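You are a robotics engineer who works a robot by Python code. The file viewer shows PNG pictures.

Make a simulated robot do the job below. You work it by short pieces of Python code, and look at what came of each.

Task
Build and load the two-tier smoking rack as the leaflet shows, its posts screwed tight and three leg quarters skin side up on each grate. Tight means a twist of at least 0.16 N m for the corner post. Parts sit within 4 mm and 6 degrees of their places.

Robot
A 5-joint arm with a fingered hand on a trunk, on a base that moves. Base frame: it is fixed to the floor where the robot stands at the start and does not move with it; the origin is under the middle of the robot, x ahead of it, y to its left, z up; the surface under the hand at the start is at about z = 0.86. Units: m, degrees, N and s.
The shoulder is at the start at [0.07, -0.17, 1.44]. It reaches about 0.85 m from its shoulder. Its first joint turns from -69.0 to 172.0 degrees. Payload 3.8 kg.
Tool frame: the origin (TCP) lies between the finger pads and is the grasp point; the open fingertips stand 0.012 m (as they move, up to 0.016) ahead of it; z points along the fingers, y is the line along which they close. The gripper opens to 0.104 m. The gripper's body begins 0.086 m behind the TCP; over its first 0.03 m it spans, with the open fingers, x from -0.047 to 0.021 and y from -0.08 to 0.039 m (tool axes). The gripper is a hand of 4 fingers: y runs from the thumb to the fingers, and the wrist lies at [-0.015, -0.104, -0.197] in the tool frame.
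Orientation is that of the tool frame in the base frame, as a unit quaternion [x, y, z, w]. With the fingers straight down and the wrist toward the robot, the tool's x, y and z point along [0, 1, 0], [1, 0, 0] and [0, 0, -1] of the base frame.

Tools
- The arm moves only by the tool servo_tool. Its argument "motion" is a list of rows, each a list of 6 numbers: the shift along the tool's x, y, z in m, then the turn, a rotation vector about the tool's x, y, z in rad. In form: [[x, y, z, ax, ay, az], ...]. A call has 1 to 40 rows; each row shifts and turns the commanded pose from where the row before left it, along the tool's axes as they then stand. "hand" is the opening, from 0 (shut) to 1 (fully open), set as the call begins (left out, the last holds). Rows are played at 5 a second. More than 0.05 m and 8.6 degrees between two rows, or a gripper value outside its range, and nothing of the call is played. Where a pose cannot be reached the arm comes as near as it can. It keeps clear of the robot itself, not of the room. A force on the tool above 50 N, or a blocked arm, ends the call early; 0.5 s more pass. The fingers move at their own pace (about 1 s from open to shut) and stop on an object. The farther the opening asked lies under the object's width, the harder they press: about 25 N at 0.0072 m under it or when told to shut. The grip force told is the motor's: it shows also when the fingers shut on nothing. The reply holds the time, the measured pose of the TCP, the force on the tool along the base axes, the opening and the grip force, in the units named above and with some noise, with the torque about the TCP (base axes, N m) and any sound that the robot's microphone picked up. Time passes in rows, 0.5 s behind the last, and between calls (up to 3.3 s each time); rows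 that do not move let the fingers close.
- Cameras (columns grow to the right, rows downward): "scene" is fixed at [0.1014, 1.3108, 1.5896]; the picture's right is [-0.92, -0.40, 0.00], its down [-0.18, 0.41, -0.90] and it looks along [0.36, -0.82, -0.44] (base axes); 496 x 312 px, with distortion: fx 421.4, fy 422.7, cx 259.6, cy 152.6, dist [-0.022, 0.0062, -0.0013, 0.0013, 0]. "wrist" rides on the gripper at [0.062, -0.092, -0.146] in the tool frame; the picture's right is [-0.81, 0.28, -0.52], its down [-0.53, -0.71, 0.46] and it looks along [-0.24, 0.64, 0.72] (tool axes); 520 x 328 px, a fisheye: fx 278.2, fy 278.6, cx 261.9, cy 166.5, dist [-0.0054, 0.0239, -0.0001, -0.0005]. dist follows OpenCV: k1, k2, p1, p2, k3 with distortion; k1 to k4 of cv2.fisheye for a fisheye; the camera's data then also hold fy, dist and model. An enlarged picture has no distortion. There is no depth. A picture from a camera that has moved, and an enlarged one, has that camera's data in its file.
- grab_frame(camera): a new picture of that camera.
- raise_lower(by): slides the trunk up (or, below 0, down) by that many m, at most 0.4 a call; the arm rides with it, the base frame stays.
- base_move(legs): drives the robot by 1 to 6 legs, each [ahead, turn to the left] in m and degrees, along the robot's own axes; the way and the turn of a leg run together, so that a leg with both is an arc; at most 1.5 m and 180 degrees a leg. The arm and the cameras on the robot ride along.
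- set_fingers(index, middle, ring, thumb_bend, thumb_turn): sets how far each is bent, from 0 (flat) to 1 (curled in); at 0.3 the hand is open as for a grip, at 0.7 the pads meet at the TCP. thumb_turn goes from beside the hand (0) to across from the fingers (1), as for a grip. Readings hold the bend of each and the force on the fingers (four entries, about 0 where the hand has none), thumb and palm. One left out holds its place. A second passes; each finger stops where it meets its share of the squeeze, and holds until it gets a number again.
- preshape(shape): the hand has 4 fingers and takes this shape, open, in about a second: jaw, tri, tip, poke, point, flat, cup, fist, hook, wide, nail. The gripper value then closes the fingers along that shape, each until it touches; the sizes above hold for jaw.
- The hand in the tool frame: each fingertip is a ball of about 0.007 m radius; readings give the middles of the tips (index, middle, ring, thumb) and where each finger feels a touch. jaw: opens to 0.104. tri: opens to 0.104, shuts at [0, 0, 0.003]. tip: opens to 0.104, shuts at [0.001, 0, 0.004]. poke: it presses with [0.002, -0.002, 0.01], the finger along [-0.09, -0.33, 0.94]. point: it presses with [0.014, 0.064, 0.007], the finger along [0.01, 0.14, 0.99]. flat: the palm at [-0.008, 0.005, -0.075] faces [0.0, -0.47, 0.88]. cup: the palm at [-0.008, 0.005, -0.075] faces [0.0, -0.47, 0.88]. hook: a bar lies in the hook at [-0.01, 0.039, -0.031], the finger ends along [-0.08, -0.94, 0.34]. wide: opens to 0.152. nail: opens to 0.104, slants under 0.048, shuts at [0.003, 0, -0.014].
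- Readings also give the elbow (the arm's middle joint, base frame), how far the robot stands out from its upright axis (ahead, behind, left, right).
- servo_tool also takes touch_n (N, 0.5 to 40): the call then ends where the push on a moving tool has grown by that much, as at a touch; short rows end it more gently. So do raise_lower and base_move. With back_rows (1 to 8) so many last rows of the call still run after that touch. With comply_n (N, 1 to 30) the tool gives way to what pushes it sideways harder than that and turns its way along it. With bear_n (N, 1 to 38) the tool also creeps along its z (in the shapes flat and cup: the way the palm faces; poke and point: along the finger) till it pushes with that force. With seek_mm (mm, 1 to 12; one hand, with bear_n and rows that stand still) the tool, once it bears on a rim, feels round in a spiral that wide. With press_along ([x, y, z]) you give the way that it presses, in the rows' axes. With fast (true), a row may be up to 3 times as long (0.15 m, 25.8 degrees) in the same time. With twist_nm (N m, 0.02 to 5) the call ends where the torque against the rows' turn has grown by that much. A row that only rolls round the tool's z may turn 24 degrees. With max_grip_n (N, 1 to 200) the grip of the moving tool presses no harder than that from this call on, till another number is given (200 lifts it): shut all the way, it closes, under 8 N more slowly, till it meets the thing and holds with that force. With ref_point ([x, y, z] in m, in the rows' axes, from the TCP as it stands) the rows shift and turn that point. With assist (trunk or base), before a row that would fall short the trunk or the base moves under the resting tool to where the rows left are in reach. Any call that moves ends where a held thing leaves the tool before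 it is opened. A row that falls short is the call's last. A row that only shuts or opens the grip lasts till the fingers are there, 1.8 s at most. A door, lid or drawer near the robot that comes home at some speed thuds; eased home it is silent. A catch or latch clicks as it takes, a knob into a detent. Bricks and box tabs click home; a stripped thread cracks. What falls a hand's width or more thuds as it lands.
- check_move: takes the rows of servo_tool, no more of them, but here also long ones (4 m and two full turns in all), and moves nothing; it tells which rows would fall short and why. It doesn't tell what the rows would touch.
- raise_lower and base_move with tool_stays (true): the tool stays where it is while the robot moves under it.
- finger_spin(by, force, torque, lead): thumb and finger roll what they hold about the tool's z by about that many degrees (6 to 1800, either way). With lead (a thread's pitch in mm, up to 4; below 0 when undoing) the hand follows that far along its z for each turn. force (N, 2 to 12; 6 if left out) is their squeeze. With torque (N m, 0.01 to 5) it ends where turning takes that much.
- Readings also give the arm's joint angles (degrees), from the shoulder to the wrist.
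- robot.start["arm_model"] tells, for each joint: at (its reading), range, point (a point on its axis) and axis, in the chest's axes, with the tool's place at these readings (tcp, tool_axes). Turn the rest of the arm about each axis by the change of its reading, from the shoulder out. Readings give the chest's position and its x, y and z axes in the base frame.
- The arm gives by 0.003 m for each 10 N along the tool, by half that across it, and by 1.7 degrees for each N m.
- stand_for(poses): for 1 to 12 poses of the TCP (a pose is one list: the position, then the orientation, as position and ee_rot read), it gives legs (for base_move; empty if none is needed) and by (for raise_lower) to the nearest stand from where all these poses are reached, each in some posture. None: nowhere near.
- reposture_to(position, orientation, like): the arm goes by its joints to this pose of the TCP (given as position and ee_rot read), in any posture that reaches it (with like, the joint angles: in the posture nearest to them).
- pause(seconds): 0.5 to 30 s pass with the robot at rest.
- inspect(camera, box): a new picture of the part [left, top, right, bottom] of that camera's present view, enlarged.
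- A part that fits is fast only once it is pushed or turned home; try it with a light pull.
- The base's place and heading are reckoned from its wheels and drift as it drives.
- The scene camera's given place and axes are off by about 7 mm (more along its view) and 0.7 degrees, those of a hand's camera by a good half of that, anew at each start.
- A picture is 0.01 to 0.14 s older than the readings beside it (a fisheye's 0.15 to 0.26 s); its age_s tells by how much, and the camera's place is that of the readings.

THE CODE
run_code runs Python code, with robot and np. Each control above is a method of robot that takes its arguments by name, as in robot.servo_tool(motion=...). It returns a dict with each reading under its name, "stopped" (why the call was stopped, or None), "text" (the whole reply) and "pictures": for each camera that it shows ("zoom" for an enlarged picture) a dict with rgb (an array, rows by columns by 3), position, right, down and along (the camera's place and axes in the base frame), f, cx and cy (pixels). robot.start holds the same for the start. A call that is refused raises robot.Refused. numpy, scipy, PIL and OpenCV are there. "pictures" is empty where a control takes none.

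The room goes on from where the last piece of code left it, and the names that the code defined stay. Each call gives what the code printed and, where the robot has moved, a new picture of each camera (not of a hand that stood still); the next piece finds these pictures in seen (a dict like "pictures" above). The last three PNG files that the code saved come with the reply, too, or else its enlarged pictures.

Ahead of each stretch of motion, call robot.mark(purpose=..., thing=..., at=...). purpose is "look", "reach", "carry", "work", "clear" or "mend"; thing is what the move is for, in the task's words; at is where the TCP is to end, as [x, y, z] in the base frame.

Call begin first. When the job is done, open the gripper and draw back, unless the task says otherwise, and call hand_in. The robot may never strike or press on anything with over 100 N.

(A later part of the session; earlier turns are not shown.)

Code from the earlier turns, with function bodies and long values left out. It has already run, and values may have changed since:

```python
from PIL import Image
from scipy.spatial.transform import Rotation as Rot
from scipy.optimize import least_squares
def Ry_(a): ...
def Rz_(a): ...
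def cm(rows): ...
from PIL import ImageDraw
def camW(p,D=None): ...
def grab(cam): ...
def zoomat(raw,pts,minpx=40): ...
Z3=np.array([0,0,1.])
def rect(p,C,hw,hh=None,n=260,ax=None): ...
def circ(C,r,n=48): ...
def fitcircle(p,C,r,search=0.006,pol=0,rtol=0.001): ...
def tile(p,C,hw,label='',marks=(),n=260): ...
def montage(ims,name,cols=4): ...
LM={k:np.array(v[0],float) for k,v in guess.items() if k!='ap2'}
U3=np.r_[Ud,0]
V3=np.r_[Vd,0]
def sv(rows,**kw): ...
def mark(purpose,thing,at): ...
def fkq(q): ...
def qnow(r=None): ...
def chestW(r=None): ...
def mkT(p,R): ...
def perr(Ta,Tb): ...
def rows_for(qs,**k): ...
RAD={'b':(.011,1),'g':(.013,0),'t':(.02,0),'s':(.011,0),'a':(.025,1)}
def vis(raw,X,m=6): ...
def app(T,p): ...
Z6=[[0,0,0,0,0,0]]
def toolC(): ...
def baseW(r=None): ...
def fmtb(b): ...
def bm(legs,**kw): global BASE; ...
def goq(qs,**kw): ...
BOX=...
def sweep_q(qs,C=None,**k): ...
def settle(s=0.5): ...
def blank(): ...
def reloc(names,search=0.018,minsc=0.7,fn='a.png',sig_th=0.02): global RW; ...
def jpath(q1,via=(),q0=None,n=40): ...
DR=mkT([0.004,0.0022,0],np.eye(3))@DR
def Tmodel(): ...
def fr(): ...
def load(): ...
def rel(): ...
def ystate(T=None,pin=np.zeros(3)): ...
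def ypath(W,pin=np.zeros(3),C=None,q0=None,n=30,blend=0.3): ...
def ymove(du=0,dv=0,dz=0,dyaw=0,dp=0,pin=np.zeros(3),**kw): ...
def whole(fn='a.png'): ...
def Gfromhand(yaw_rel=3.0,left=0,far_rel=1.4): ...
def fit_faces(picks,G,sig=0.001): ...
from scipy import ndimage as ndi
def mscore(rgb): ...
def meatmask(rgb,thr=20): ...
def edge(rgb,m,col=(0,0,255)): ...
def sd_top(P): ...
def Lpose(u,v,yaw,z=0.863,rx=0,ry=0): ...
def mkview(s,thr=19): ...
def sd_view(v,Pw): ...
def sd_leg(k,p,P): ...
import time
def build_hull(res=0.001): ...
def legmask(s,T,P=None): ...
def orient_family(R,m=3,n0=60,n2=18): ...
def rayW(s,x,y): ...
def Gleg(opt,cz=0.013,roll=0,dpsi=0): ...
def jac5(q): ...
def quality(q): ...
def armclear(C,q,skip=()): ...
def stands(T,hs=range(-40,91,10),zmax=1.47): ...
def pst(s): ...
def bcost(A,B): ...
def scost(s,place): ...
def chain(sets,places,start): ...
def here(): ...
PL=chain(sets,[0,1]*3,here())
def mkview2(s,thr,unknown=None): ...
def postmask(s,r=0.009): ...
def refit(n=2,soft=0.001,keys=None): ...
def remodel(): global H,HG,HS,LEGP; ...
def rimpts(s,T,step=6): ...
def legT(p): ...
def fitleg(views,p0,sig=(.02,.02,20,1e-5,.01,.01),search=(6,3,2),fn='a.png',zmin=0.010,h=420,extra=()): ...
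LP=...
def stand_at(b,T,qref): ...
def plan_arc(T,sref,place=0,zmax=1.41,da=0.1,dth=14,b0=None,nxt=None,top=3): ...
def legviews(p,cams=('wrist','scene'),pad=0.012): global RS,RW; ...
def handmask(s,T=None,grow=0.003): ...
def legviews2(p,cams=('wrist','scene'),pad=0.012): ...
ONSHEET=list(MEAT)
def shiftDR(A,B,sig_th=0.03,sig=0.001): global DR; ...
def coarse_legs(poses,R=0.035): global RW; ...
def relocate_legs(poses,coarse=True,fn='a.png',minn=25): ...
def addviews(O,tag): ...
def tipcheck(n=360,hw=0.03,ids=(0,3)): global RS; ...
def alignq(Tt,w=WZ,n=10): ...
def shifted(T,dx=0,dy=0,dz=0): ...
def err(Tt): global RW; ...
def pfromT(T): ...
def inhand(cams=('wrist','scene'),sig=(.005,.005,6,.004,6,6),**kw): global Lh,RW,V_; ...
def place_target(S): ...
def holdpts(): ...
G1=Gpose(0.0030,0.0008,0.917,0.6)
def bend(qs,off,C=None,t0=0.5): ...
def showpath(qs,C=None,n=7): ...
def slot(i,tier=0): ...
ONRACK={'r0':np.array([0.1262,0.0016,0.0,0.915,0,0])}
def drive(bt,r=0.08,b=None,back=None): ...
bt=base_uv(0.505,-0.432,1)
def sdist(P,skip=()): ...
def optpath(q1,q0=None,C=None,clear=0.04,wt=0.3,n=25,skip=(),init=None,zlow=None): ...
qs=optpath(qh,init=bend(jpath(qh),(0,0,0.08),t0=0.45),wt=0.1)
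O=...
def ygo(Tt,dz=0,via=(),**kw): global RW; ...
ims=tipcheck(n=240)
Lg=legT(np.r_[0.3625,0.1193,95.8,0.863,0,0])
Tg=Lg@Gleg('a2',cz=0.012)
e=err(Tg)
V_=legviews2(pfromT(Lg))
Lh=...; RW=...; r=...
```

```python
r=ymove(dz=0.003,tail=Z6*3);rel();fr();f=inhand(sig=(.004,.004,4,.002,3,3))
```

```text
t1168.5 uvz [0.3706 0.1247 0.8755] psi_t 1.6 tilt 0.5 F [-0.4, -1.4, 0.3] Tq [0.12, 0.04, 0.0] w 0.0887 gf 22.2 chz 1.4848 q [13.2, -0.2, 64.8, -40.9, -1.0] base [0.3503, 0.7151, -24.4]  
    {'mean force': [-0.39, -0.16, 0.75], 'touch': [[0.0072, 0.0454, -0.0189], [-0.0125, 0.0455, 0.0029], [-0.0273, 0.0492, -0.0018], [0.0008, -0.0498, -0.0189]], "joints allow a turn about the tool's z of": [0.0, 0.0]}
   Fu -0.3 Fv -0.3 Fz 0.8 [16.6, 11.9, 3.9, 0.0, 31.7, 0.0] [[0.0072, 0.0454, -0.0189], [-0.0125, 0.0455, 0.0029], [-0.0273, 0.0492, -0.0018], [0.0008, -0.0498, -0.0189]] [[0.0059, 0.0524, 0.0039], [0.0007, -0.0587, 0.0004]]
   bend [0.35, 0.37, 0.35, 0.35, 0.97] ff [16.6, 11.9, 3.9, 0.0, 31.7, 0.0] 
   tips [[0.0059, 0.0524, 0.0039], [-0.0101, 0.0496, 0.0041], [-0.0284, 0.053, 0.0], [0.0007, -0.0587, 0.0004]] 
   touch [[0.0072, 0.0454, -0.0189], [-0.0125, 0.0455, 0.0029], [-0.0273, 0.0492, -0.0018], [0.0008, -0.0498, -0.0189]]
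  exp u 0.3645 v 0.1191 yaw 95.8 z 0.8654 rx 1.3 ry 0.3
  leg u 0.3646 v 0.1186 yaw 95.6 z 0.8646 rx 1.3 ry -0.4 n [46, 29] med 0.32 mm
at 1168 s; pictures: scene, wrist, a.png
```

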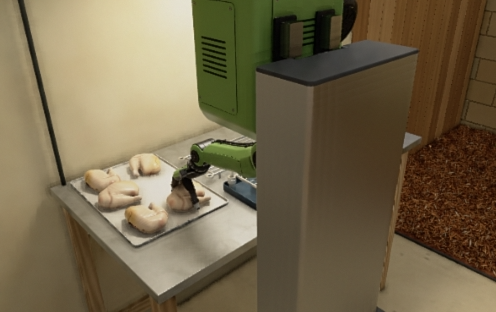

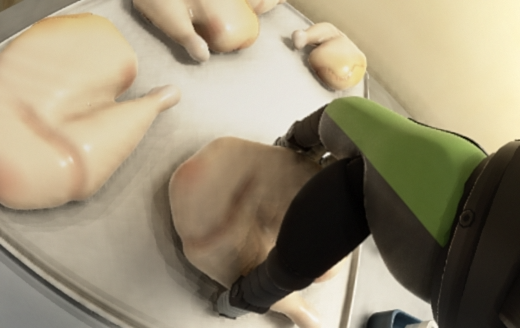

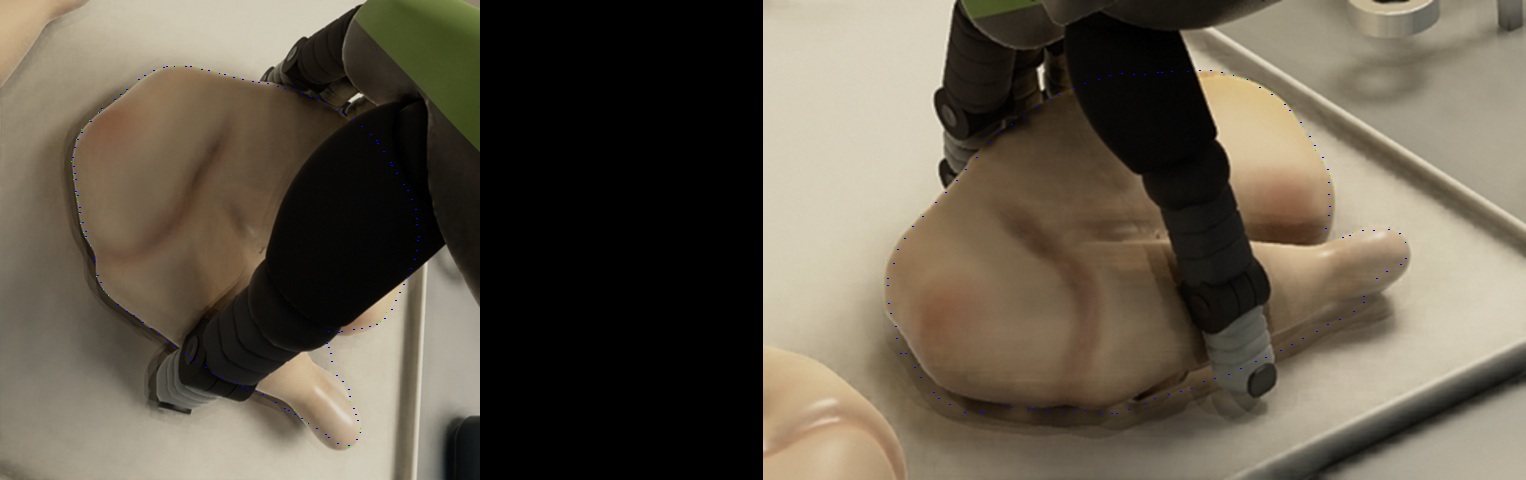

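```python
HELD=holdpts();Tp=place_target(slot(1));mark('carry','leg quarter',Tp[:3,3])
r=ymove(dz=0.075,dv=-0.005,step=0.015,tail=Z6*2);load();fr();f=inhand(sig=(.004,.004,4,.003,3,4))
```

```text
t1170.4 uvz [0.3698 0.1202 0.9516] psi_t 1.6 tilt 0.3 F [0.5, -0.1, -3.5] Tq [0.0, 0.01, 0.03] w 0.0891 gf 22.2 chz 1.4848 q [9.7, -0.3, 84.6, -57.3, -1.0] base [0.3503, 0.715, -24.4]  
    {'mean force': [0.39, 0.28, -4.21], 'touch': [[0.0068, 0.0445, -0.0143], [-0.0118, 0.0447, 0.0021], [-0.0281, 0.0465, 0.0008], [-0.0001, -0.0534, 0.0002]], "joints allow a turn about the tool's z of": [0.0, 0.0]}
   Fz -4.21 Fu 0.42 Fv 0.23  load at u 1.0 v 2.1 mm  Tz 0.03 [9.4, 11.4, 3.2, 0.0, 22.9, 0.0]
   bend [0.37, 0.38, 0.36, 0.35, 0.98] ff [9.4, 11.4, 3.2, 0.0, 22.9, 0.0] 
   tips [[0.0063, 0.0494, 0.0036], [-0.0109, 0.0491, 0.0032], [-0.0266, 0.0524, 0.0022], [0.0001, -0.0564, 0.0022]] 
   touch [[0.0068, 0.0445, -0.0143], [-0.0118, 0.0447, 0.0021], [-0.0281, 0.0465, 0.0008], [-0.0001, -0.0534, 0.0002]]
  exp u 0.3646 v 0.1134 yaw 95.7 z 0.9385 rx 1.3 ry -0.5
  leg u 0.3634 v 0.1127 yaw 96.5 z 0.9377 rx 1.8 ry -2.5 n [36, 21] med 0.46 mm
at 1170 s; pictures: scene, wrist, a.png
```

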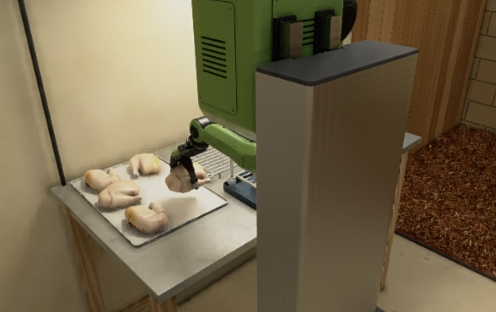

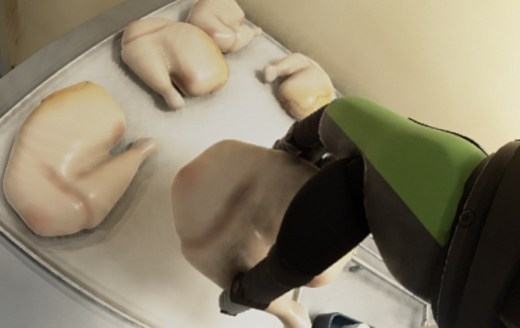

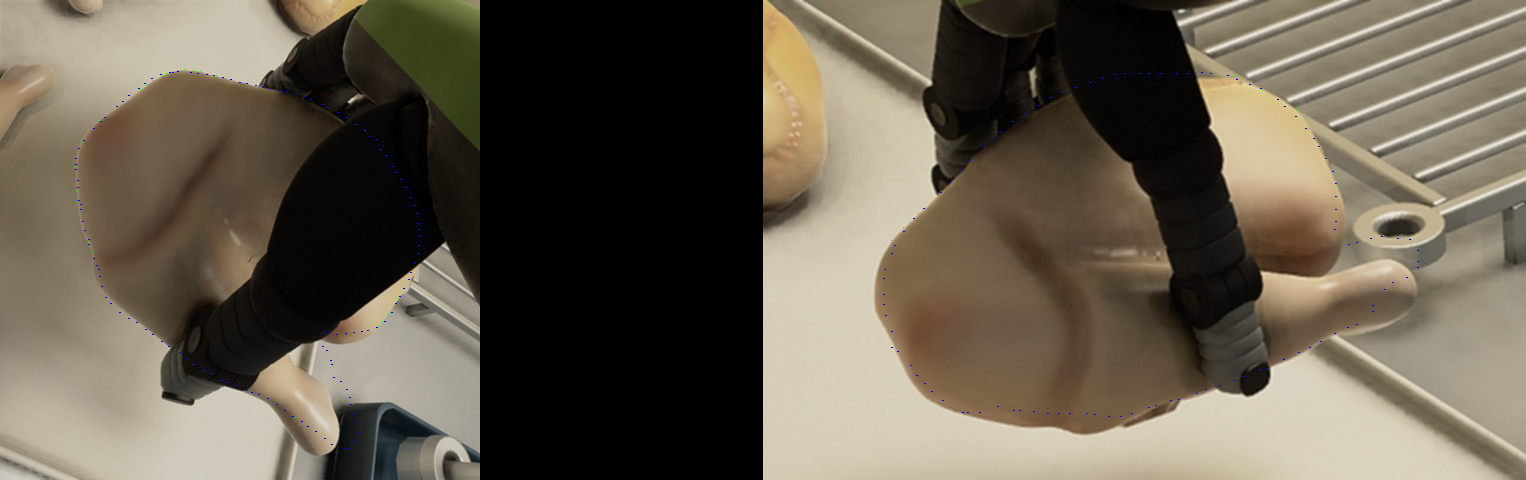

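```python
def inhand2(rys=(-12,-8,-4,0,4,8),cams=('wrist','scene'),pivot=None,sig=(.004,.004,4,.003,3,3),fn='a.png',extra=()):
    global Lh,RW,V_
    RW=grab('wrist');T=toolC()@Lh;V_=legviews2(pfromT(T),cams,pad=0.016);best=[]
    pv=np.linalg.inv(Lh)@np.array([0,0.047,-0.008,1]);pv=pv[:3]
    import io,contextlib
    for a in rys:
        R=Ry_(np.radians(a));p=pfromT(T@mkT(pv-R@pv,R))
        with contextlib.redirect_stdout(io.StringIO()): f=fitleg(V_,p,sig=sig,search=(5,3,2),fn=None)
        best.append((inliers(V_,f),f))
    print('  ',[(n,round(f[5],1)) for n,f in best]);f=fitleg(V_,max(best,key=lambda b:b[0])[1],sig=sig,search=(3,2),fn=fn,h=480,extra=extra);Lh=np.linalg.inv(toolC())@legT(f);return f
def inliers(V,p):
    n=0
    for s in V:
        P,px,nn,sc=rimpts(s,legT(p));F=mscore(s['rgb']);g=lambda X:ndi.map_coordinates(F,[X[:,1],X[:,0]],order=1,cval=np.nan)
        ok=(P[:,2]>0.010)&(ndi.map_coordinates(s['unk'].astype(float),[px[:,1],px[:,0]],order=0,cval=1)<0.5);a=g(px-nn*sc*1.3);b=g(px+nn*sc*1.3);n+=int((ok&(a>14)&(b<a-6)).sum())
    return n
f=inhand2(rys=(-12,-8,-4,0))
```

```text
[(72, np.float64(-14.3)), (74, np.float64(-9.9)), (73, np.float64(-7.4)), (59, np.float64(-2.8))]
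  leg u 0.3631 v 0.1158 yaw 93.9 z 0.9341 rx 1.5 ry -9.8 n [42, 27] med 0.38 mm
at 1170 s; pictures: a.png
```

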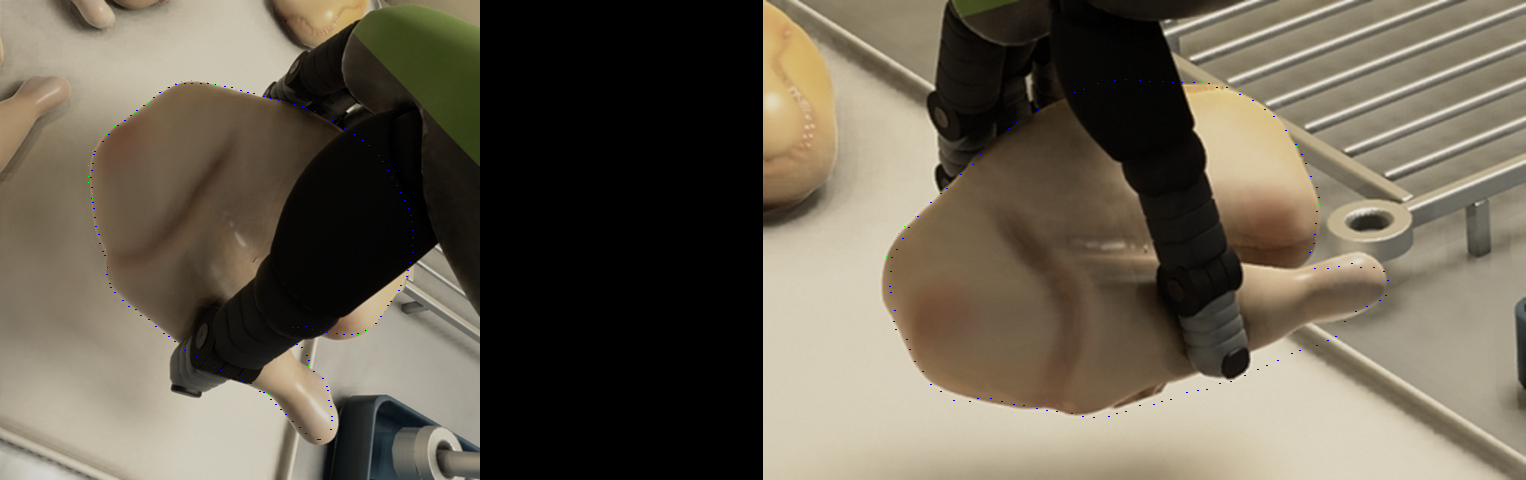

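```python
HELD=holdpts();Tp=slot(1)@np.linalg.inv(Lh);print(np.round(ystate(Tp),4));s=stand_at(baseW(),Tp,PL[3]['q']);print(pst(s))
t0=time.time();qs=optpath(s['q'],init=bend(jpath(s['q']),(0,0,0.08),t0=0.45),wt=0.4,clear=0.035);print(time.time()-t0);sweep_q(qs);showpath(qs,n=10);print(cm(rows_for(qs))[:200],len(rows_for(qs)))
```

```text
[ -0.0041   0.0074   0.9309 -91.7437  -9.5817]
base(0.516,-0.429) h0 z1.544 q[21, 30, 39, -61, 81] p[0.43, -0.53, -0.61] clr0.108 dq/cm 6.2 dz 1.1 room 7.1cm
52.973052978515625
  clearance [('hand', 'tray', 0.0), ('hand', 'table', 0.0), ('hand', 'leg0', 0.0), ('held', 'tray', 0.0)]
    [ 0.371  0.118  0.949  1.575 -0.028] tilt 0 [ 10.  -0.  85. -57.  -1.]
    [ 0.349  0.105  0.971 -8.458 -0.671] tilt 4 [  7.   3.  92. -63.  11.]
    [  0.334   0.106   0.99  -18.749  -1.999] tilt 9 [  7.   5.  95. -67.  24.]
    [  0.32    0.131   1.002 -31.562  -5.535] tilt 16 [ 12.   7.  92. -70.  38.]
    [  0.304   0.159   1.005 -42.192  -9.961] tilt 20 [ 18.   8.  84. -72.  50.]
    [  0.263   0.179   0.997 -55.211 -14.621] tilt 22 [ 24.  11.  74. -73.  61.]
    [  0.202   0.174   0.981 -66.525 -15.911] tilt 21 [ 27.  16.  66. -73.  69.]
    [  0.113   0.137   0.952 -78.777 -14.289] tilt 16 [ 27.  22.  56. -71.  75.]
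    [  0.049   0.086   0.918 -86.098 -12.017] tilt 12 [ 25.  26.  48. -67.  78.]
    [ -0.004   0.007   0.871 -91.749  -9.599] tilt 10 [ 21.  30.  39. -61.  81.]
every row is in reach
fingertips at the last pose, as now bent (base frame): [[0.508, 0.01, 0.86], [0.493, 0.018, 0.861], [0.477, 0.022, 0.864], [0.55, 0.106, 0.88]] 24
at 1170 s; pictures: scene, wrist
```

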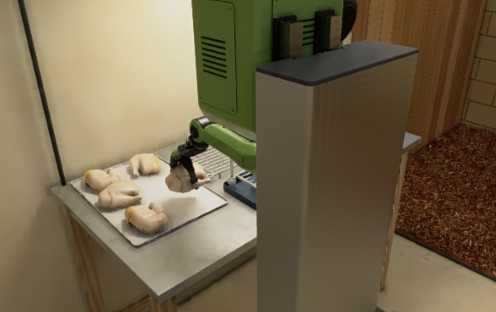

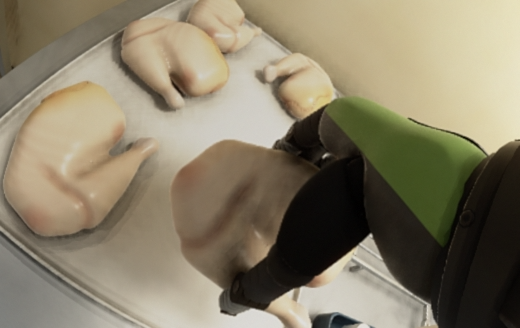

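```python
def legik(S,q0,C=None,w=(1,1,1,.05,.05,.3),piv=(0.005,0,0.0)):
    """joints that bring the held leg nearest to pose S (tilt is soft)"""
    C=chestW() if C is None else C;off=toolC()@np.linalg.inv(Tmodel());w=np.array(w);Pv_=mkT(np.array(piv),np.eye(3))
    def f(q):
        T=off@C@fkq(q)@Lh@Pv_;return perr(T,S@Pv_)*w
    r=least_squares(f,q0,x_scale=10,xtol=1e-12,ftol=1e-12,gtol=1e-14);return r.x,pfromT(off@C@fkq(r.x)@Lh)
for dv in(0,-0.02,-0.04):
  for zc in(1.485,1.44):
    C=chestW().copy();C[2,3]=zc;C[:3,3]+=dv*V3;q,p=legik(slot(1),s['q'],C);print(dv,zc,np.round(q),np.round(p,4),np.round(ystate(C@fkq(q)),3))
```

```text
0 1.485 [ 15.  32.  60. -77.  82.] [ 0.0029  0.0006  0.3904  0.9145 -1.5865 -3.4663] [ -0.001   0.006   0.929 -92.14   -6.058]
0 1.44 [ 13.  35.  70. -87.  82.] [ 0.003   0.0008  0.2937  0.9142 -2.734  -5.6887] [ -0.001   0.006   0.929 -92.237  -3.791]
-0.02 1.485 [ 19.  31.  54. -75.  80.] [ 0.0028  0.0005  0.4246  0.9147 -1.0274 -1.9536] [ -0.002   0.005   0.929 -92.085  -7.592]
-0.02 1.44 [ 17.  34.  65. -85.  80.] [ 0.0029  0.0007  0.3551  0.9145 -2.1839 -4.0841] [ -0.001   0.006   0.929 -92.21   -5.416]
-0.04 1.485 [ 24.  31.  47. -72.  79.] [ 0.0028  0.0004  0.4474  0.9149 -0.2328 -0.3784] [ -0.002   0.005   0.929 -91.977  -9.197]
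-0.04 1.44 [ 22.  33.  59. -82.  79.] [ 0.0028  0.0006  0.4069  0.9147 -1.4632 -2.453 ] [ -0.002   0.006   0.929 -92.144  -7.075]
at 1170 s; pictures: none, as the robot has not moved
```

```python
def up(S,dz): S=S.copy();S[2,3]+=dz;return S
qe,p=legik(slot(1),s['q']);qh,p=legik(up(slot(1),0.085),qe);print(np.round(qh),np.round(p,4))
t0=time.time();qs=optpath(qh,init=bend(jpath(qh),(0,0,0.12),t0=0.45),wt=0.5,clear=0.035);print(time.time()-t0);sweep_q(qs);showpath(qs,n=10);print(cm(rows_for(qs))[:200],len(rows_for(qs)))
```

```text
[ 13.  36.  77. -94.  81.] [ 0.0031  0.0009  0.1687  0.999  -3.893  -7.3755]
52.5124135017395
  clearance [('held', 'meat', 0.004), ('hand', 'meat', 0.016), ('hand', 'leg0', 0.028), ('held', 'leg0', 0.032)]
    [ 0.371  0.118  0.949  1.575 -0.028] tilt 0 [ 10.  -0.  85. -57.  -1.]
    [ 0.34   0.136  1.006 -5.746  0.177] tilt 1 [ 13.   3.  92. -67.   7.]
    [  0.305   0.142   1.054 -13.95    0.284] tilt 2 [ 15.   8.  97. -76.  16.]
    [  0.255   0.135   1.088 -25.317  -0.347] tilt 3 [ 17.  14. 102. -84.  27.]
    [  0.21    0.119   1.094 -35.876  -1.606] tilt 3 [ 16.  19. 102. -89.  37.]
    [  0.157   0.096   1.085 -49.091  -2.832] tilt 3 [ 15.  25. 101. -92.  49.]
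    [  0.115   0.078   1.076 -59.767  -2.818] tilt 3 [ 14.  29.  98. -94.  58.]
    [  0.068   0.061   1.064 -71.679  -2.254] tilt 2 [ 13.  33.  92. -94.  68.]
    [  0.035   0.042   1.046 -81.11   -2.184] tilt 3 [ 13.  35.  86. -94.  74.]
    [ -0.      0.007   1.014 -92.315  -2.061] tilt 6 [ 13.  36.  77. -94.  81.]
every row is in reach
fingertips at the last pose, as now bent (base frame): [[0.507, 0.013, 1.009], [0.493, 0.022, 1.011], [0.477, 0.026, 1.015], [0.551, 0.111, 1.016]] 19
at 1170 s; pictures: scene, wrist
```

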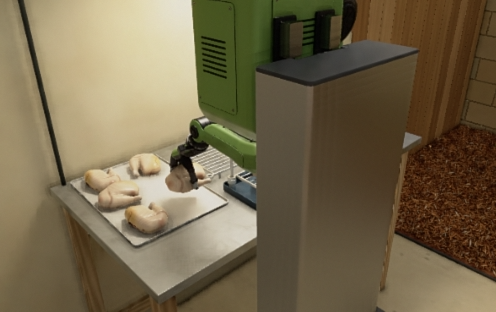

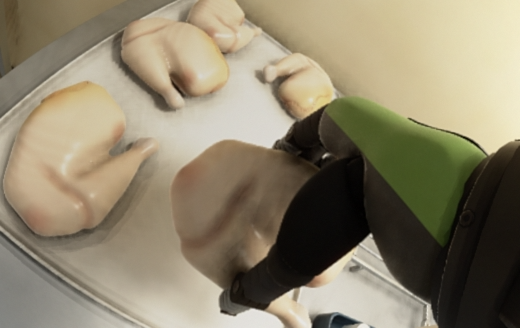

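```python
ONSHEET.remove('c2');r=goq(qs,step=0.024,ang=5.2,tail=Z6*2);load();fr()
o=reloc(['cFL','cFR','cNR','cNL','tab','gNR','gNL','gtab'],search=0.008,minsc=0.5,fn='b.png')
f=inhand2(rys=(-4,0,4),cams=('wrist',))
```

```text
t1176.3 uvz [-0.0032  0.0087  1.0148] psi_t -91.8 tilt 6.0 F [0.2, 0.3, -4.2] Tq [-0.04, -0.02, -0.02] w 0.0904 gf 22.0 chz 1.4859 q [13.0, 36.6, 77.6, -94.3, 81.0] base [0.3503, 0.715, -24.4]  
    {'mean force': [-0.01, -0.02, -4.39], 'touch': [[0.0064, 0.0441, -0.0155], [-0.0114, 0.0445, 0.0032], [-0.0273, 0.0459, 0.0001], [0.0005, -0.0515, -0.0084]], "joints allow a turn about the tool's z of": [0.0, 0.0]}
   Fz -4.39 Fu -0.02 Fv -0.00  load at u 6.3 v -8.0 mm  Tz -0.02 [9.3, 11.9, 3.7, 0.0, 23.8, 0.1]
   bend [0.37, 0.38, 0.36, 0.35, 0.98] ff [9.3, 11.9, 3.7, 0.0, 23.8, 0.1] 
   tips [[0.0062, 0.0509, 0.0048], [-0.0107, 0.0496, 0.0049], [-0.0283, 0.051, 0.0011], [0.0001, -0.0564, 0.0022]] 
   touch [[0.0064, 0.0441, -0.0155], [-0.0114, 0.0445, 0.0032], [-0.0273, 0.0459, 0.0001], [0.0005, -0.0515, -0.0084]]
  using ['cFR', 'gNR']
reloc shift mm [ 3.2 -0.2] deg 0.12 res mm [-1.3  0.3  1.3 -0.3]
   [(44, np.float64(-8.2)), (56, np.float64(-7.7)), (53, np.float64(-3.7))]
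  leg u 0.0010 v -0.0003 yaw -0.3 z 0.9970 rx -6.9 ry -7.7 n [55] med 0.26 mm
at 1176 s; pictures: scene, wrist, b.png, a.png
```

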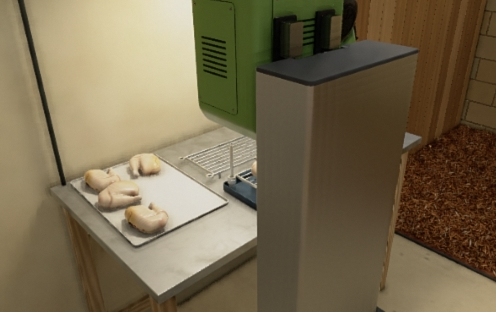

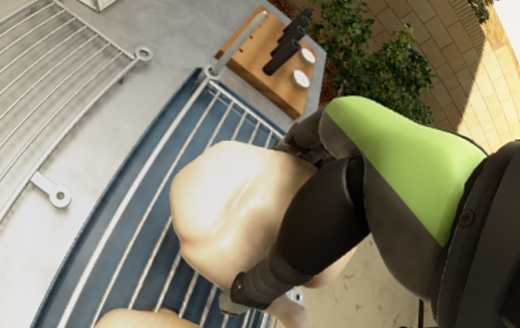

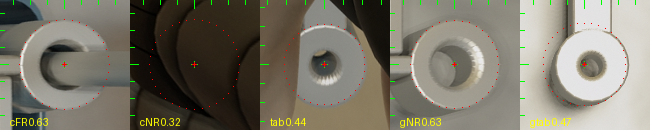

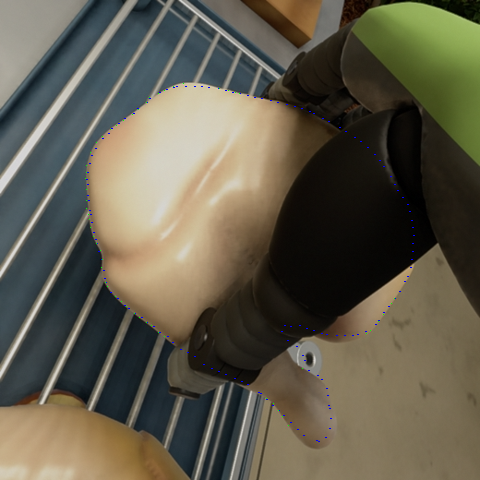

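```python
LM['Tab2']=LM.pop('gtab');RAD['T']=(0.011,0)
def reloc4(names,search=0.006,minsc=0.42,fn='b.png',sigz=0.0015):
    global RW,DR
    RW=grab('wrist');ims=[];obs={};o=camW(RW)[:3,3]
    for k in names:
        C=LM[k]
        if not vis(RW,C,8): continue
        r,pol=RAD[k[0]] if k!='tab' else (.011,0)
        z=zoomat(RW,circ(C,r+search+0.004),minpx=30);Cn,rn,sc=fitcircle(z,C,r,search=search,pol=pol,rtol=0.0004)
        ims.append(tile(z,Cn,r+0.006,'%s %.2f'%(k,sc),[(Cn,rn)],n=130))
        if sc>minsc: oz=camW(z)[:3,3];obs[k]=(oz,(Cn-oz)/np.linalg.norm(Cn-oz))
    c=toolC()[:3,3]
    def M(x): return mkT(c+x[:3]-Rz_(x[3])@c,Rz_(x[3]))
    def f(x):
        T=M(x);return np.r_[np.concatenate([np.cross(LM[k]-app(T,a),T[:3,:3]@d)/(0.0003+0.0015*np.linalg.norm(LM[k]-a)) for k,(a,d) in obs.items()]),(x[2]+DR[2,3])/sigz,x[3]/0.015]
    if obs:
        s=least_squares(f,np.zeros(4),x_scale=1e-3,loss='soft_l1');x=s.x;DR=M(x)@DR
        print('  reloc4',list(obs),'uvz mm',np.round(1e3*np.array([x[:3]@U3,x[:3]@V3,x[2]]),1),'deg %.2f'%np.degrees(x[3]),'res',np.round(np.linalg.norm(s.fun[:-2].reshape(-1,3),axis=1),1),'DRz %.4f'%DR[2,3])
    if fn and ims: montage(ims,fn,8)
reloc4(['cFR','tab','gNR','Tab2','sp1','th1'])
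RW=grab('wrist');print(pfromT(toolC()@Lh),pfromT(slot(1)))
```

```text
reloc4 ['cFR', 'tab', 'gNR', 'Tab2', 'sp1', 'th1'] uvz mm [ 0.4 -0.5  0.5] deg 0.03 res [1.9 0.6 1.3 0.7 0.3 1.4] DRz 0.0005
[ 0.0014 -0.0008 -0.257   0.9975 -6.8578 -7.6572] [0.0028 0.0004 0.45   0.915  0.     0.    ]
at 1176 s; pictures: b.png
```

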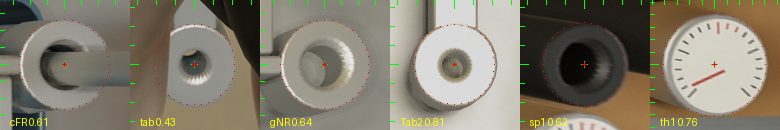

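```python
def legpath(S,dz,n=8,**kw):
    global RW
    RW=grab('wrist');T0=toolC()@Lh;d=T0[:3,3]-up(S,dz)[:3,3];q=qnow();qs=[q];q0=legik(mkT(T0[:3,3],S[:3,:3]),q,**kw)[0];dq=q-q0;q=q0
    for t in np.linspace(0,1,n+1)[1:]:
        X=up(S,dz);X[:3,3]+=d*np.array([(1-t)**2,(1-t)**2,1-t]);q,p=legik(X,q,**kw);qs.append(q+dq*(1-t))
    print('  end',np.round(q),np.round(p,4));return np.array(qs)
S=up(slot(1),0);S[:3,3]+=0.0004*V3
qs=legpath(S,0.012);print(cm(rows_for(qs,step=0.015))[:60]);r=goq(qs,step=0.015,tail=Z6*2);load();fr()
reloc4(['cFR','tab','gNR','Tab2','sp1','th1']);f=inhand2(rys=(-3,0,3),cams=('wrist',))
```

```text
end [ 11.  33.  67. -79.  85.] [ 0.003   0.0011  0.3323  0.9263 -2.0315 -5.3906]
every row is in reach
fingertips at the last pose, as now be
t1178.5 uvz [0.0017 0.0119 0.9449] psi_t -91.5 tilt 4.6 F [0.4, -0.4, -4.4] Tq [0.02, -0.02, 0.01] w 0.0895 gf 21.6 chz 1.4859 q [11.3, 33.3, 67.5, -79.0, 85.2] base [0.3503, 0.715, -24.4]  
    {'mean force': [-0.04, 0.02, -4.31], 'touch': [[0.0057, 0.0452, -0.0061], [-0.0112, 0.0442, 0.003], [-0.0282, 0.0471, -0.0003], [0.0004, -0.0504, -0.0091]], "joints allow a turn about the tool's z of": [0.0, 0.0]}
   Fz -4.31 Fu 0.00 Fv -0.04  load at u -6.2 v -2.2 mm  Tz 0.01 [7.6, 11.9, 4.2, 0.1, 22.8, 0.0]
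   bend [0.37, 0.38, 0.36, 0.35, 0.98] ff [7.6, 11.9, 4.2, 0.1, 22.8, 0.0] 
   tips [[0.0064, 0.049, 0.0046], [-0.0107, 0.0496, 0.0049], [-0.0271, 0.0507, 0.0011], [0.0001, -0.0564, 0.0022]] 
   touch [[0.0057, 0.0452, -0.0061], [-0.0112, 0.0442, 0.003], [-0.0282, 0.0471, -0.0003], [0.0004, -0.0504, -0.0091]]
  reloc4 ['cFR', 'tab', 'gNR', 'Tab2', 'sp1', 'th1'] uvz mm [-0.  -1.3  0.3] deg 0.01 res [1.9 0.6 1.4 0.8 0.3 1.6] DRz 0.0008
   [(60, np.float64(-8.2)), (58, np.float64(-5.4)), (61, np.float64(-2.5))]
  leg u 0.0060 v 0.0018 yaw -0.7 z 0.9277 rx 0.2 ry -2.3 n [60] med 0.48 mm
at 1179 s; pictures: scene, wrist, b.png, a.png
```

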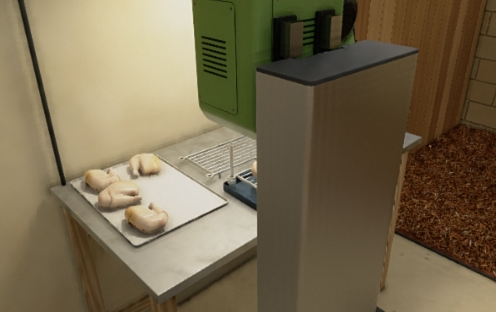

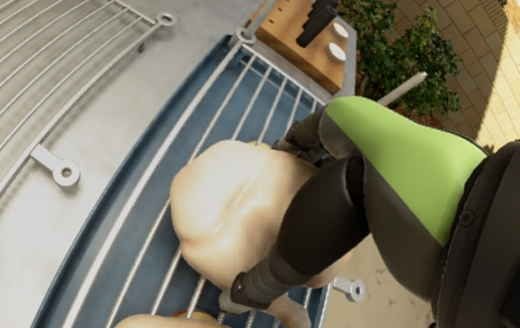

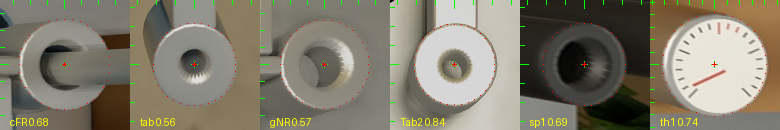

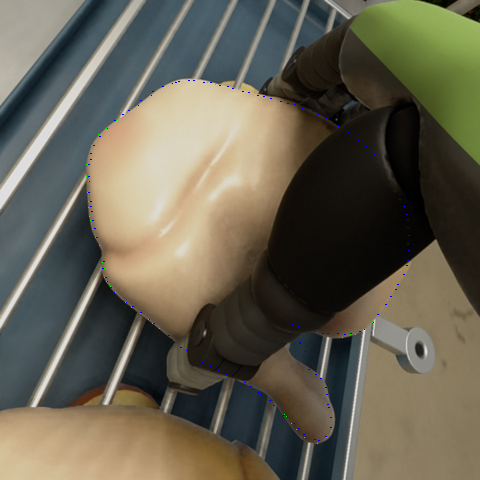

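```python
f=inhand2(rys=(-3,),cams=('wrist',),sig=(.004,.004,4,.002,1.5,1),fn=None)
qs=legpath(S,-0.002,n=6);r=goq(qs,step=0.004,touch_n=4,tail=Z6*2);settle(0.5);load();fr();RW=grab('wrist');print(pfromT(toolC()@Lh));blank()
```

```text
[(60, np.float64(-5.2))]
  leg u 0.0047 v 0.0016 yaw -0.5 z 0.9269 rx 0.1 ry -5.2 n [60] med 0.46 mm
  end [ 14.  32.  62. -76.  82.] [ 0.0029  0.001   0.3796  0.9125 -1.6372 -3.9172]
t1180.3 uvz [-0.0011  0.0114  0.9335] psi_t -90.7 tilt 5.6 F [-1.1, 0.1, -2.8] Tq [0.06, -0.11, 0.0] w 0.0894 gf 22.2 chz 1.4843 q [13.3, 32.7, 62.7, -76.4, 83.0] base [0.3503, 0.715, -24.4] STOP: stopped in row 7: the force on the tool changed by as much as was asked; the commanded pose now lies on the row's line, as far along as the tool got
    {'touch': [[0.0057, 0.0456, -0.0056], [-0.0104, 0.0442, 0.0035], [-0.0281, 0.0463, -0.0001], [-0.0001, -0.0523, -0.0001]], "joints allow a turn about the tool's z of": [0.0, 0.0], 'stopped in row 7': "the force on the tool changed by as much as was asked; the commanded pose now lies on the row's line, as far along as the tool got"}
   Fz -1.98 Fu -0.45 Fv -0.22  load at u -40.1 v -25.7 mm  Tz -0.01 [5.7, 10.9, 4.2, 0.0, 19.1, 0.0]
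   bend [0.38, 0.39, 0.37, 0.35, 0.98] ff [5.7, 10.9, 4.2, 0.0, 19.1, 0.0] 
   tips [[0.0064, 0.049, 0.0046], [-0.0109, 0.0479, 0.0056], [-0.028, 0.0515, 0.0013], [-0.0001, -0.0563, 0.0017]] 
   touch [[0.0065, 0.0448, -0.0056], [-0.0106, 0.0444, 0.0029], [-0.0276, 0.0464, 0.0002], [-0.0001, -0.0537, 0.0001]]
[ 0.0032  0.0031  0.4434  0.9167 -0.8899 -4.1758]
at 1181 s; pictures: scene, wrist, z.png
```

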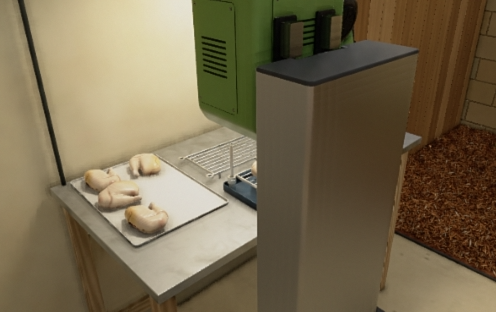

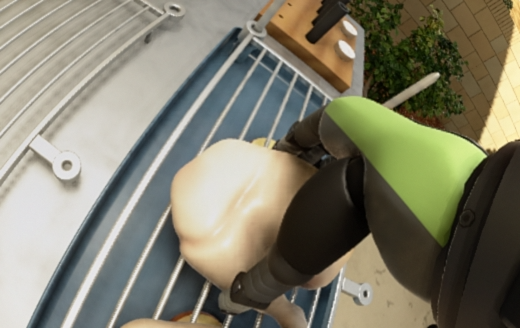

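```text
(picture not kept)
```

```python
reloc4(['cFR','tab','gNR','Tab2','sp1','th1'],fn=None);print(pfromT(toolC()@Lh));f=inhand2(rys=(0,),cams=('wrist',),sig=(.004,.004,4,.001,1.5,1))
```

```text
reloc4 ['cFR', 'tab', 'gNR', 'Tab2', 'th1'] uvz mm [ 0.   0.3 -0.6] deg -0.03 res [2.  0.7 1.4 0.9 1.8] DRz 0.0003
[ 0.0032  0.0034  0.4108  0.9161 -0.8899 -4.1758]
   [(56, np.float64(-4.2))]
  leg u 0.0030 v 0.0039 yaw 0.3 z 0.9161 rx -0.3 ry -4.2 n [52] med 0.32 mm
at 1181 s; pictures: a.png
```

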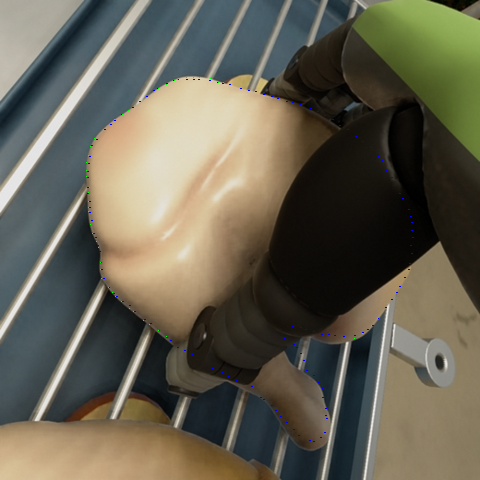

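```python
qs=legpath(S,0.0,n=4);r=goq(qs,step=0.003,tail=Z6*2);load();reloc4(['cFR','tab','gNR','Tab2','th1'],fn=None);f=inhand2(rys=(0,),cams=('wrist',),sig=(.004,.004,4,.001,1.5,1),fn=None)
if np.hypot(f[0]-0.0028,f[1]-0.0008)<0.0018:
    mark('clear','leg quarter',toolC()[:3,3]+[0,0,0.12]);r=sv(Z6*3,hand=0.725);rel();fr()
    p0=pfromT(S);V_=legviews2(p0,('wrist',));f=fitleg(V_,p0,h=480,search=(5,3,2,2))
else: blank()
```

```text
end [ 14.  33.  61. -77.  82.] [ 0.0029  0.001   0.3818  0.9145 -1.6492 -3.7865]
t1181.7 uvz [-0.003   0.0111  0.9336] psi_t -90.7 tilt 6.3 F [1.2, 0.9, 2.8] Tq [-0.11, -0.02, 0.03] w 0.0884 gf 22.3 chz 1.4843 q [13.9, 32.6, 61.9, -76.9, 82.1] base [0.3503, 0.715, -24.4]  
    {'mean force': [1.54, -0.69, 2.58], 'touch': [[0.0056, 0.0434, -0.0123], [-0.0103, 0.045, 0.0056], [-0.0284, 0.0459, 0.0011], [0.001, -0.0525, -0.0094]], "joints allow a turn about the tool's z of": [0.0, 0.0]}
   Fz 2.58 Fu 0.04 Fv 1.69  load at u -35.2 v 25.3 mm  Tz 0.03 [5.6, 14.1, 4.0, 0.0, 20.9, 0.0]
  reloc4 ['cFR', 'tab', 'Tab2', 'th1'] uvz mm [-0.2 -0.5 -0. ] deg 0.19 res [1.3 0.7 0.7 2.1] DRz 0.0002
   [(52, np.float64(-4.0))]
  leg u 0.0039 v 0.0037 yaw -0.9 z 0.9160 rx 0.6 ry -4.0 n [49] med 0.34 mm
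at 1182 s; pictures: scene, wrist, z.png
```

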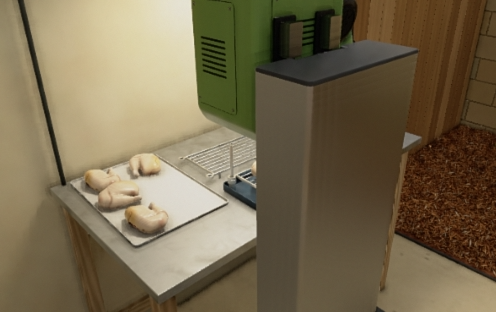

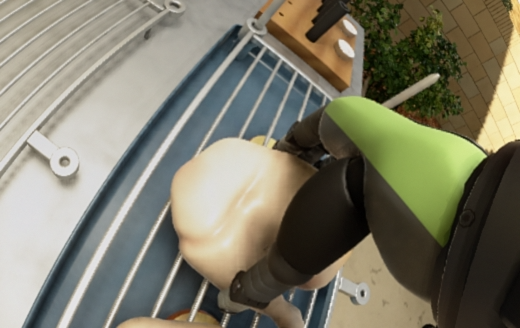

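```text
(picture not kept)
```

```python
qs=legpath(S,0.005,n=4);r=goq(qs,step=0.003,tail=Z6*2);load();reloc4(['cFR','tab','gNR','Tab2','th1'],fn=None);f=inhand2(rys=(0,),cams=('wrist',),sig=(.004,.004,4,.001,1.5,1))
```

```text
end [ 15.  33.  61. -78.  79.] [ 0.0029  0.001   0.3841  0.9195 -1.6996 -3.6202]
t1182.8 uvz [-0.0019  0.006   0.9328] psi_t -89.7 tilt 8.3 F [1.7, 1.0, -2.3] Tq [0.0, -0.07, 0.04] w 0.0893 gf 22.5 chz 1.4843 q [15.1, 32.6, 60.5, -78.2, 79.3] base [0.3503, 0.7151, -24.4]  
    {'mean force': [0.82, 0.21, -2.19], 'touch': [[0.0054, 0.0436, -0.012], [-0.0118, 0.044, 0.0024], [-0.0286, 0.0453, -0.0006], [0.001, -0.052, -0.0079]], "joints allow a turn about the tool's z of": [0.0, 0.0]}
   Fz -2.19 Fu 0.54 Fv 0.65  load at u -13.8 v -28.8 mm  Tz 0.04 [6.5, 11.0, 4.4, 0.1, 21.5, 0.0]
  reloc4 ['cFR', 'tab', 'Tab2', 'th1'] uvz mm [ 0.7  0.8 -0.2] deg -0.14 res [1.3 0.7 0.6 2.1] DRz -0.0000
   [(44, np.float64(-3.4))]
  leg u 0.0033 v -0.0005 yaw -0.1 z 0.9170 rx -0.5 ry -3.3 n [49] med 0.41 mm
at 1183 s; pictures: scene, wrist, a.png
```

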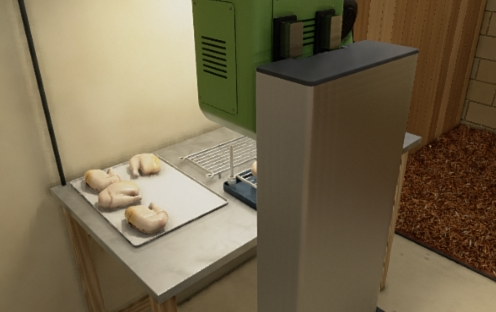

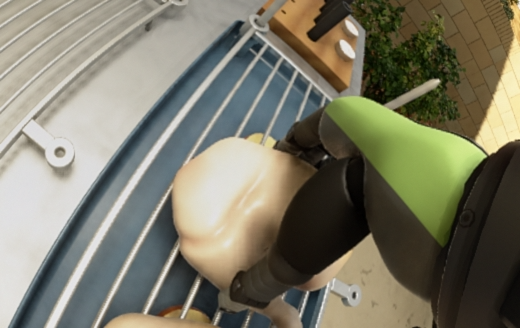

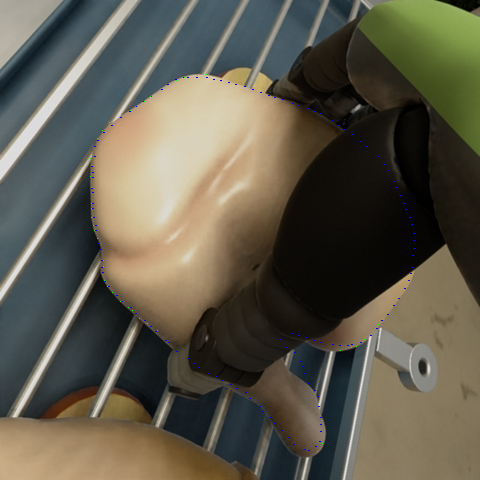

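```python
mark('clear','leg quarter',toolC()[:3,3]+[0,0,0.12]);r=sv(Z6*3,hand=0.725);rel();fr();HELD=np.zeros((0,3))
reloc4(['cFR','tab','gNR','Tab2','th1'],fn=None);p0=pfromT(S);V_=legviews2(p0,('wrist',));f=fitleg(V_,p0,h=480,search=(5,3,2,2))
```

```text
t1184.7 uvz [-0.0031  0.0064  0.9352] psi_t -89.7 tilt 8.3 F [-0.6, 0.5, 0.6] Tq [0.02, -0.01, -0.01] w 0.11 gf 0.1 chz 1.4843 q [15.0, 32.7, 60.7, -78.2, 78.9] base [0.3503, 0.715, -24.4]  
    {'mean force': [0.05, 0.03, -0.7], "joints allow a turn about the tool's z of": [0.0, 0.0]}
   Fu 0.0 Fv 0.0 Fz -0.7 [0.0, 0.0, 0.0, 0.0, 0.0, 0.1] None [[0.0061, 0.0618, 0.0016], [0.0, -0.0617, -0.0002]]
   bend [0.29, 0.29, 0.28, 0.38, 0.97] ff [0.0, 0.0, 0.0, 0.0, 0.0, 0.1] 
   tips [[0.0061, 0.0618, 0.0016], [-0.0122, 0.062, 0.0034], [-0.0267, 0.063, -0.0018], [0.0, -0.0617, -0.0002]] 
   touch None
  reloc4 ['cFR', 'tab', 'Tab2', 'th1'] uvz mm [-1.5  0.4  0.3] deg 0.08 res [1.4 0.5 0.6 1.9] DRz 0.0003
  leg u 0.0042 v -0.0012 yaw -1.4 z 0.9150 rx 0.0 ry -0.0 n [42] med 0.28 mm
at 1185 s; pictures: scene, wrist, a.png
```

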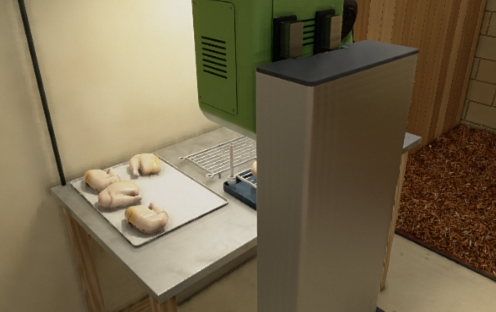

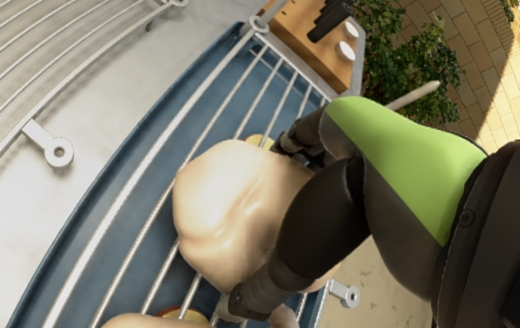

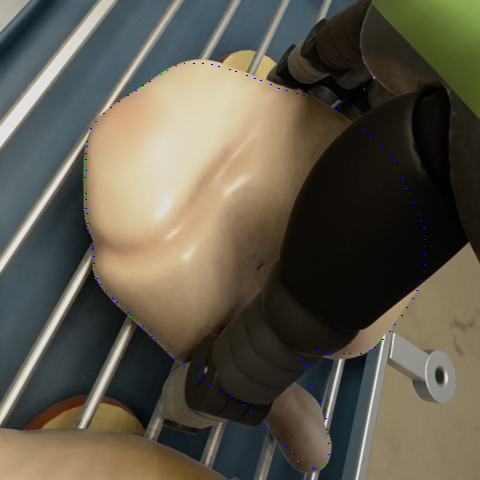

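```python
qs=ypath([ystate()+[0,0,0.05,0,1],ystate()+[0,0,0.13,0,6]]);showpath(qs,n=4);r=goq(qs,step=0.02,tail=Z6*2);rel()
reloc4(['cFR','tab','gNR','Tab2','th1'],fn=None);V_=legviews2(p0,('wrist',));f=fitleg(V_,p0,h=400,search=(5,3,2,2))
ONRACK['r1']=f;BOX['leg1']=(-0.053,0.06,-0.07,0.072,0.975)
def Gleg2(opt,pitch,cz):
    psi,c={'a1':(85,(0.002,-0.002)),'a2':(-93,(0.006,0.006))}[opt];a=np.radians(psi);y=np.array([-np.sin(a),np.cos(a),0]);z=-Z3;R=np.c_[np.cross(y,z),y,z];R=Rot.from_rotvec(-np.radians(pitch)*R[:,0]).as_matrix()@R
    return mkT(np.r_[c,cz],R)
Tg=Lpose(*LP['c1'])@Gleg2('a2',-6,0.0175);Tp=slot(2)@Gleg2('a2',-9,0.016);print(np.round(ystate(Tg),4),np.round(ystate(Tp),4))
A_=stands(Tg,hs=range(20,81,10),zmax=1.40);B_=stands(Tp,hs=range(-20,51,10),zmax=1.37);PL=chain([A_,B_],[0,1],here())
for s in PL: print(pst(s))
for h in sorted({s['h'] for s in B_}): print('  ',pst(min([s for s in B_ if s['h']==h],key=lambda s:scost(s,1))))
```

```text
[ -0.003   0.007   0.935 -89.46   -5.983] tilt 8 [ 15.  33.  61. -78.  79.]
    [ -0.003   0.007   0.976 -89.46   -5.088] tilt 10 [ 16.  34.  67. -88.  76.]
    [ -0.003   0.007   1.021 -89.46   -2.769] tilt 10 [ 15.  37.  76. -96.  76.]
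    [ -0.003   0.007   1.065 -89.46    0.017] tilt 9 [  14.   39.   84. -103.   76.]
t1186.8 uvz [-0.0054  0.0068  1.0645] psi_t -89.5 tilt 8.8 F [0.1, -0.6, -0.2] Tq [0.01, -0.03, 0.03] w 0.11 gf 0.1 chz 1.4843 q [14.0, 39.2, 84.3, -102.7, 76.3] base [0.3503, 0.715, -24.4]  
    {'mean force': [-0.05, -0.28, 0.35], "joints allow a turn about the tool's z of": [0.0, 0.0]}
   Fu -0.3 Fv 0.1 Fz 0.3 [0.0, 0.0, 0.0, 0.0, 0.0, 0.0] None [[0.0061, 0.0618, 0.0016], [0.0, -0.0617, -0.0002]]
  reloc4 ['cFR', 'gNR', 'Tab2', 'th1'] uvz mm [ 2.3 -0.9 -0.1] deg 0.02 res [2.  1.1 0.2 0.6] DRz 0.0001
  leg u 0.0048 v -0.0016 yaw -2.3 z 0.9150 rx 0.0 ry 0.0 n [98] med 0.49 mm
[ 0.513   0.1076  0.8805 94.7343 -6.    ] [ -0.1272   0.0074   0.931  -92.55    -9.    ]
cost 2.2744281088273723
base(0.517,-0.438) h40 z1.251 q[-55, 121, 103, 16, 74] p[0.42, -0.35, -0.37] clr0.106 dq/cm 2.9 dz 1.0 room 8.4cm
base(0.480,-0.516) h0 z1.369 q[45, 38, 31, -71, 67] p[0.52, -0.61, -0.44] clr0.107 dq/cm 6.6 dz 3.2 room 6.3cm
   base(0.476,-0.447) h-10 z1.368 q[35, 32, 55, -82, 66] p[0.55, -0.51, -0.44] clr0.107 dq/cm 7.4 dz 3.5 room 5.5cm
   base(0.480,-0.516) h0 z1.369 q[45, 38, 31, -71, 67] p[0.52, -0.61, -0.44] clr0.107 dq/cm 6.6 dz 3.2 room 6.3cm
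   base(0.443,-0.575) h10 z1.364 q[50, 43, 19, -67, 70] p[0.47, -0.66, -0.43] clr0.107 dq/cm 6.3 dz 3.0 room 3.9cm
   base(0.500,-0.543) h20 z1.022 q[69, 71, 43, -106, 47] p[0.3, -0.78, -0.09] clr0.043 dq/cm 5.7 dz 2.0 room 2.1cm
   base(0.238,-0.704) h30 z1.365 q[48, 45, 19, -75, 87] p[0.43, -0.67, -0.43] clr0.107 dq/cm 6.6 dz 3.0 room 3.8cm
   base(0.112,-0.744) h40 z1.364 q[48, 45, 19, -79, 95] p[0.42, -0.67, -0.43] clr0.107 dq/cm 6.9 dz 3.0 room 3.6cm
   base(-0.023,-0.765) h50 z1.356 q[50, 45, 19, -85, 104] p[0.42, -0.66, -0.42] clr0.107 dq/cm 7.6 dz 3.3 room 3.2cm
at 1187 s; pictures: scene, wrist, a.png
```

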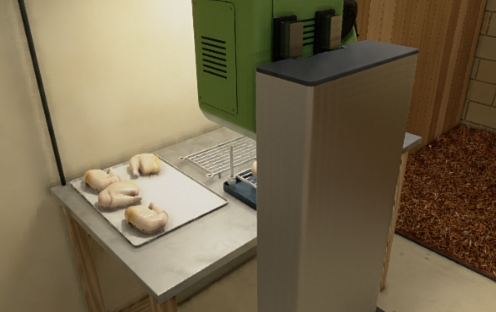

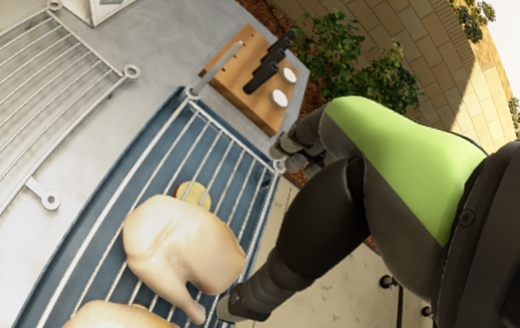

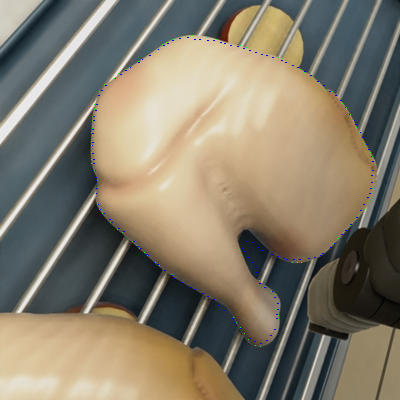

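```python
def gridview(s,G,C,hw=0.11,n=660,z=-0.002,legs=(),label=''):
    C=app(G,[C[1],C[0],z]);im=Image.fromarray(rect(s,C,hw,n=n,ax=(-G[:3,1],-G[:3,0])));d=ImageDraw.Draw(im);k=n/(2*hw);c=(n-1)/2;Gi=np.linalg.inv(G);Cl=app(Gi,C)
    for v in np.arange(-4,5)*0.022:
        for x in range(0,n,12): d.point((x,c-(v-Cl[0])*k),fill=(255,0,0));d.point((x+1,c-(v-Cl[0])*k),fill=(255,0,0))
    for u in(-0.192,0.192):
        for y in range(0,n,12): d.point((c-(u-Cl[1])*k,y),fill=(255,0,0))
    return im
z=zoomat(RW,np.array([app(G1,[a,b,0]) for a in(-.1,.1) for b in(-.2,.09)]))
gridview(z,G1,(-0.06,0),hw=0.15,n=1200).crop((0,200,1200,1000)).save('a.png')
```

```text
at 1187 s; pictures: a.png
```

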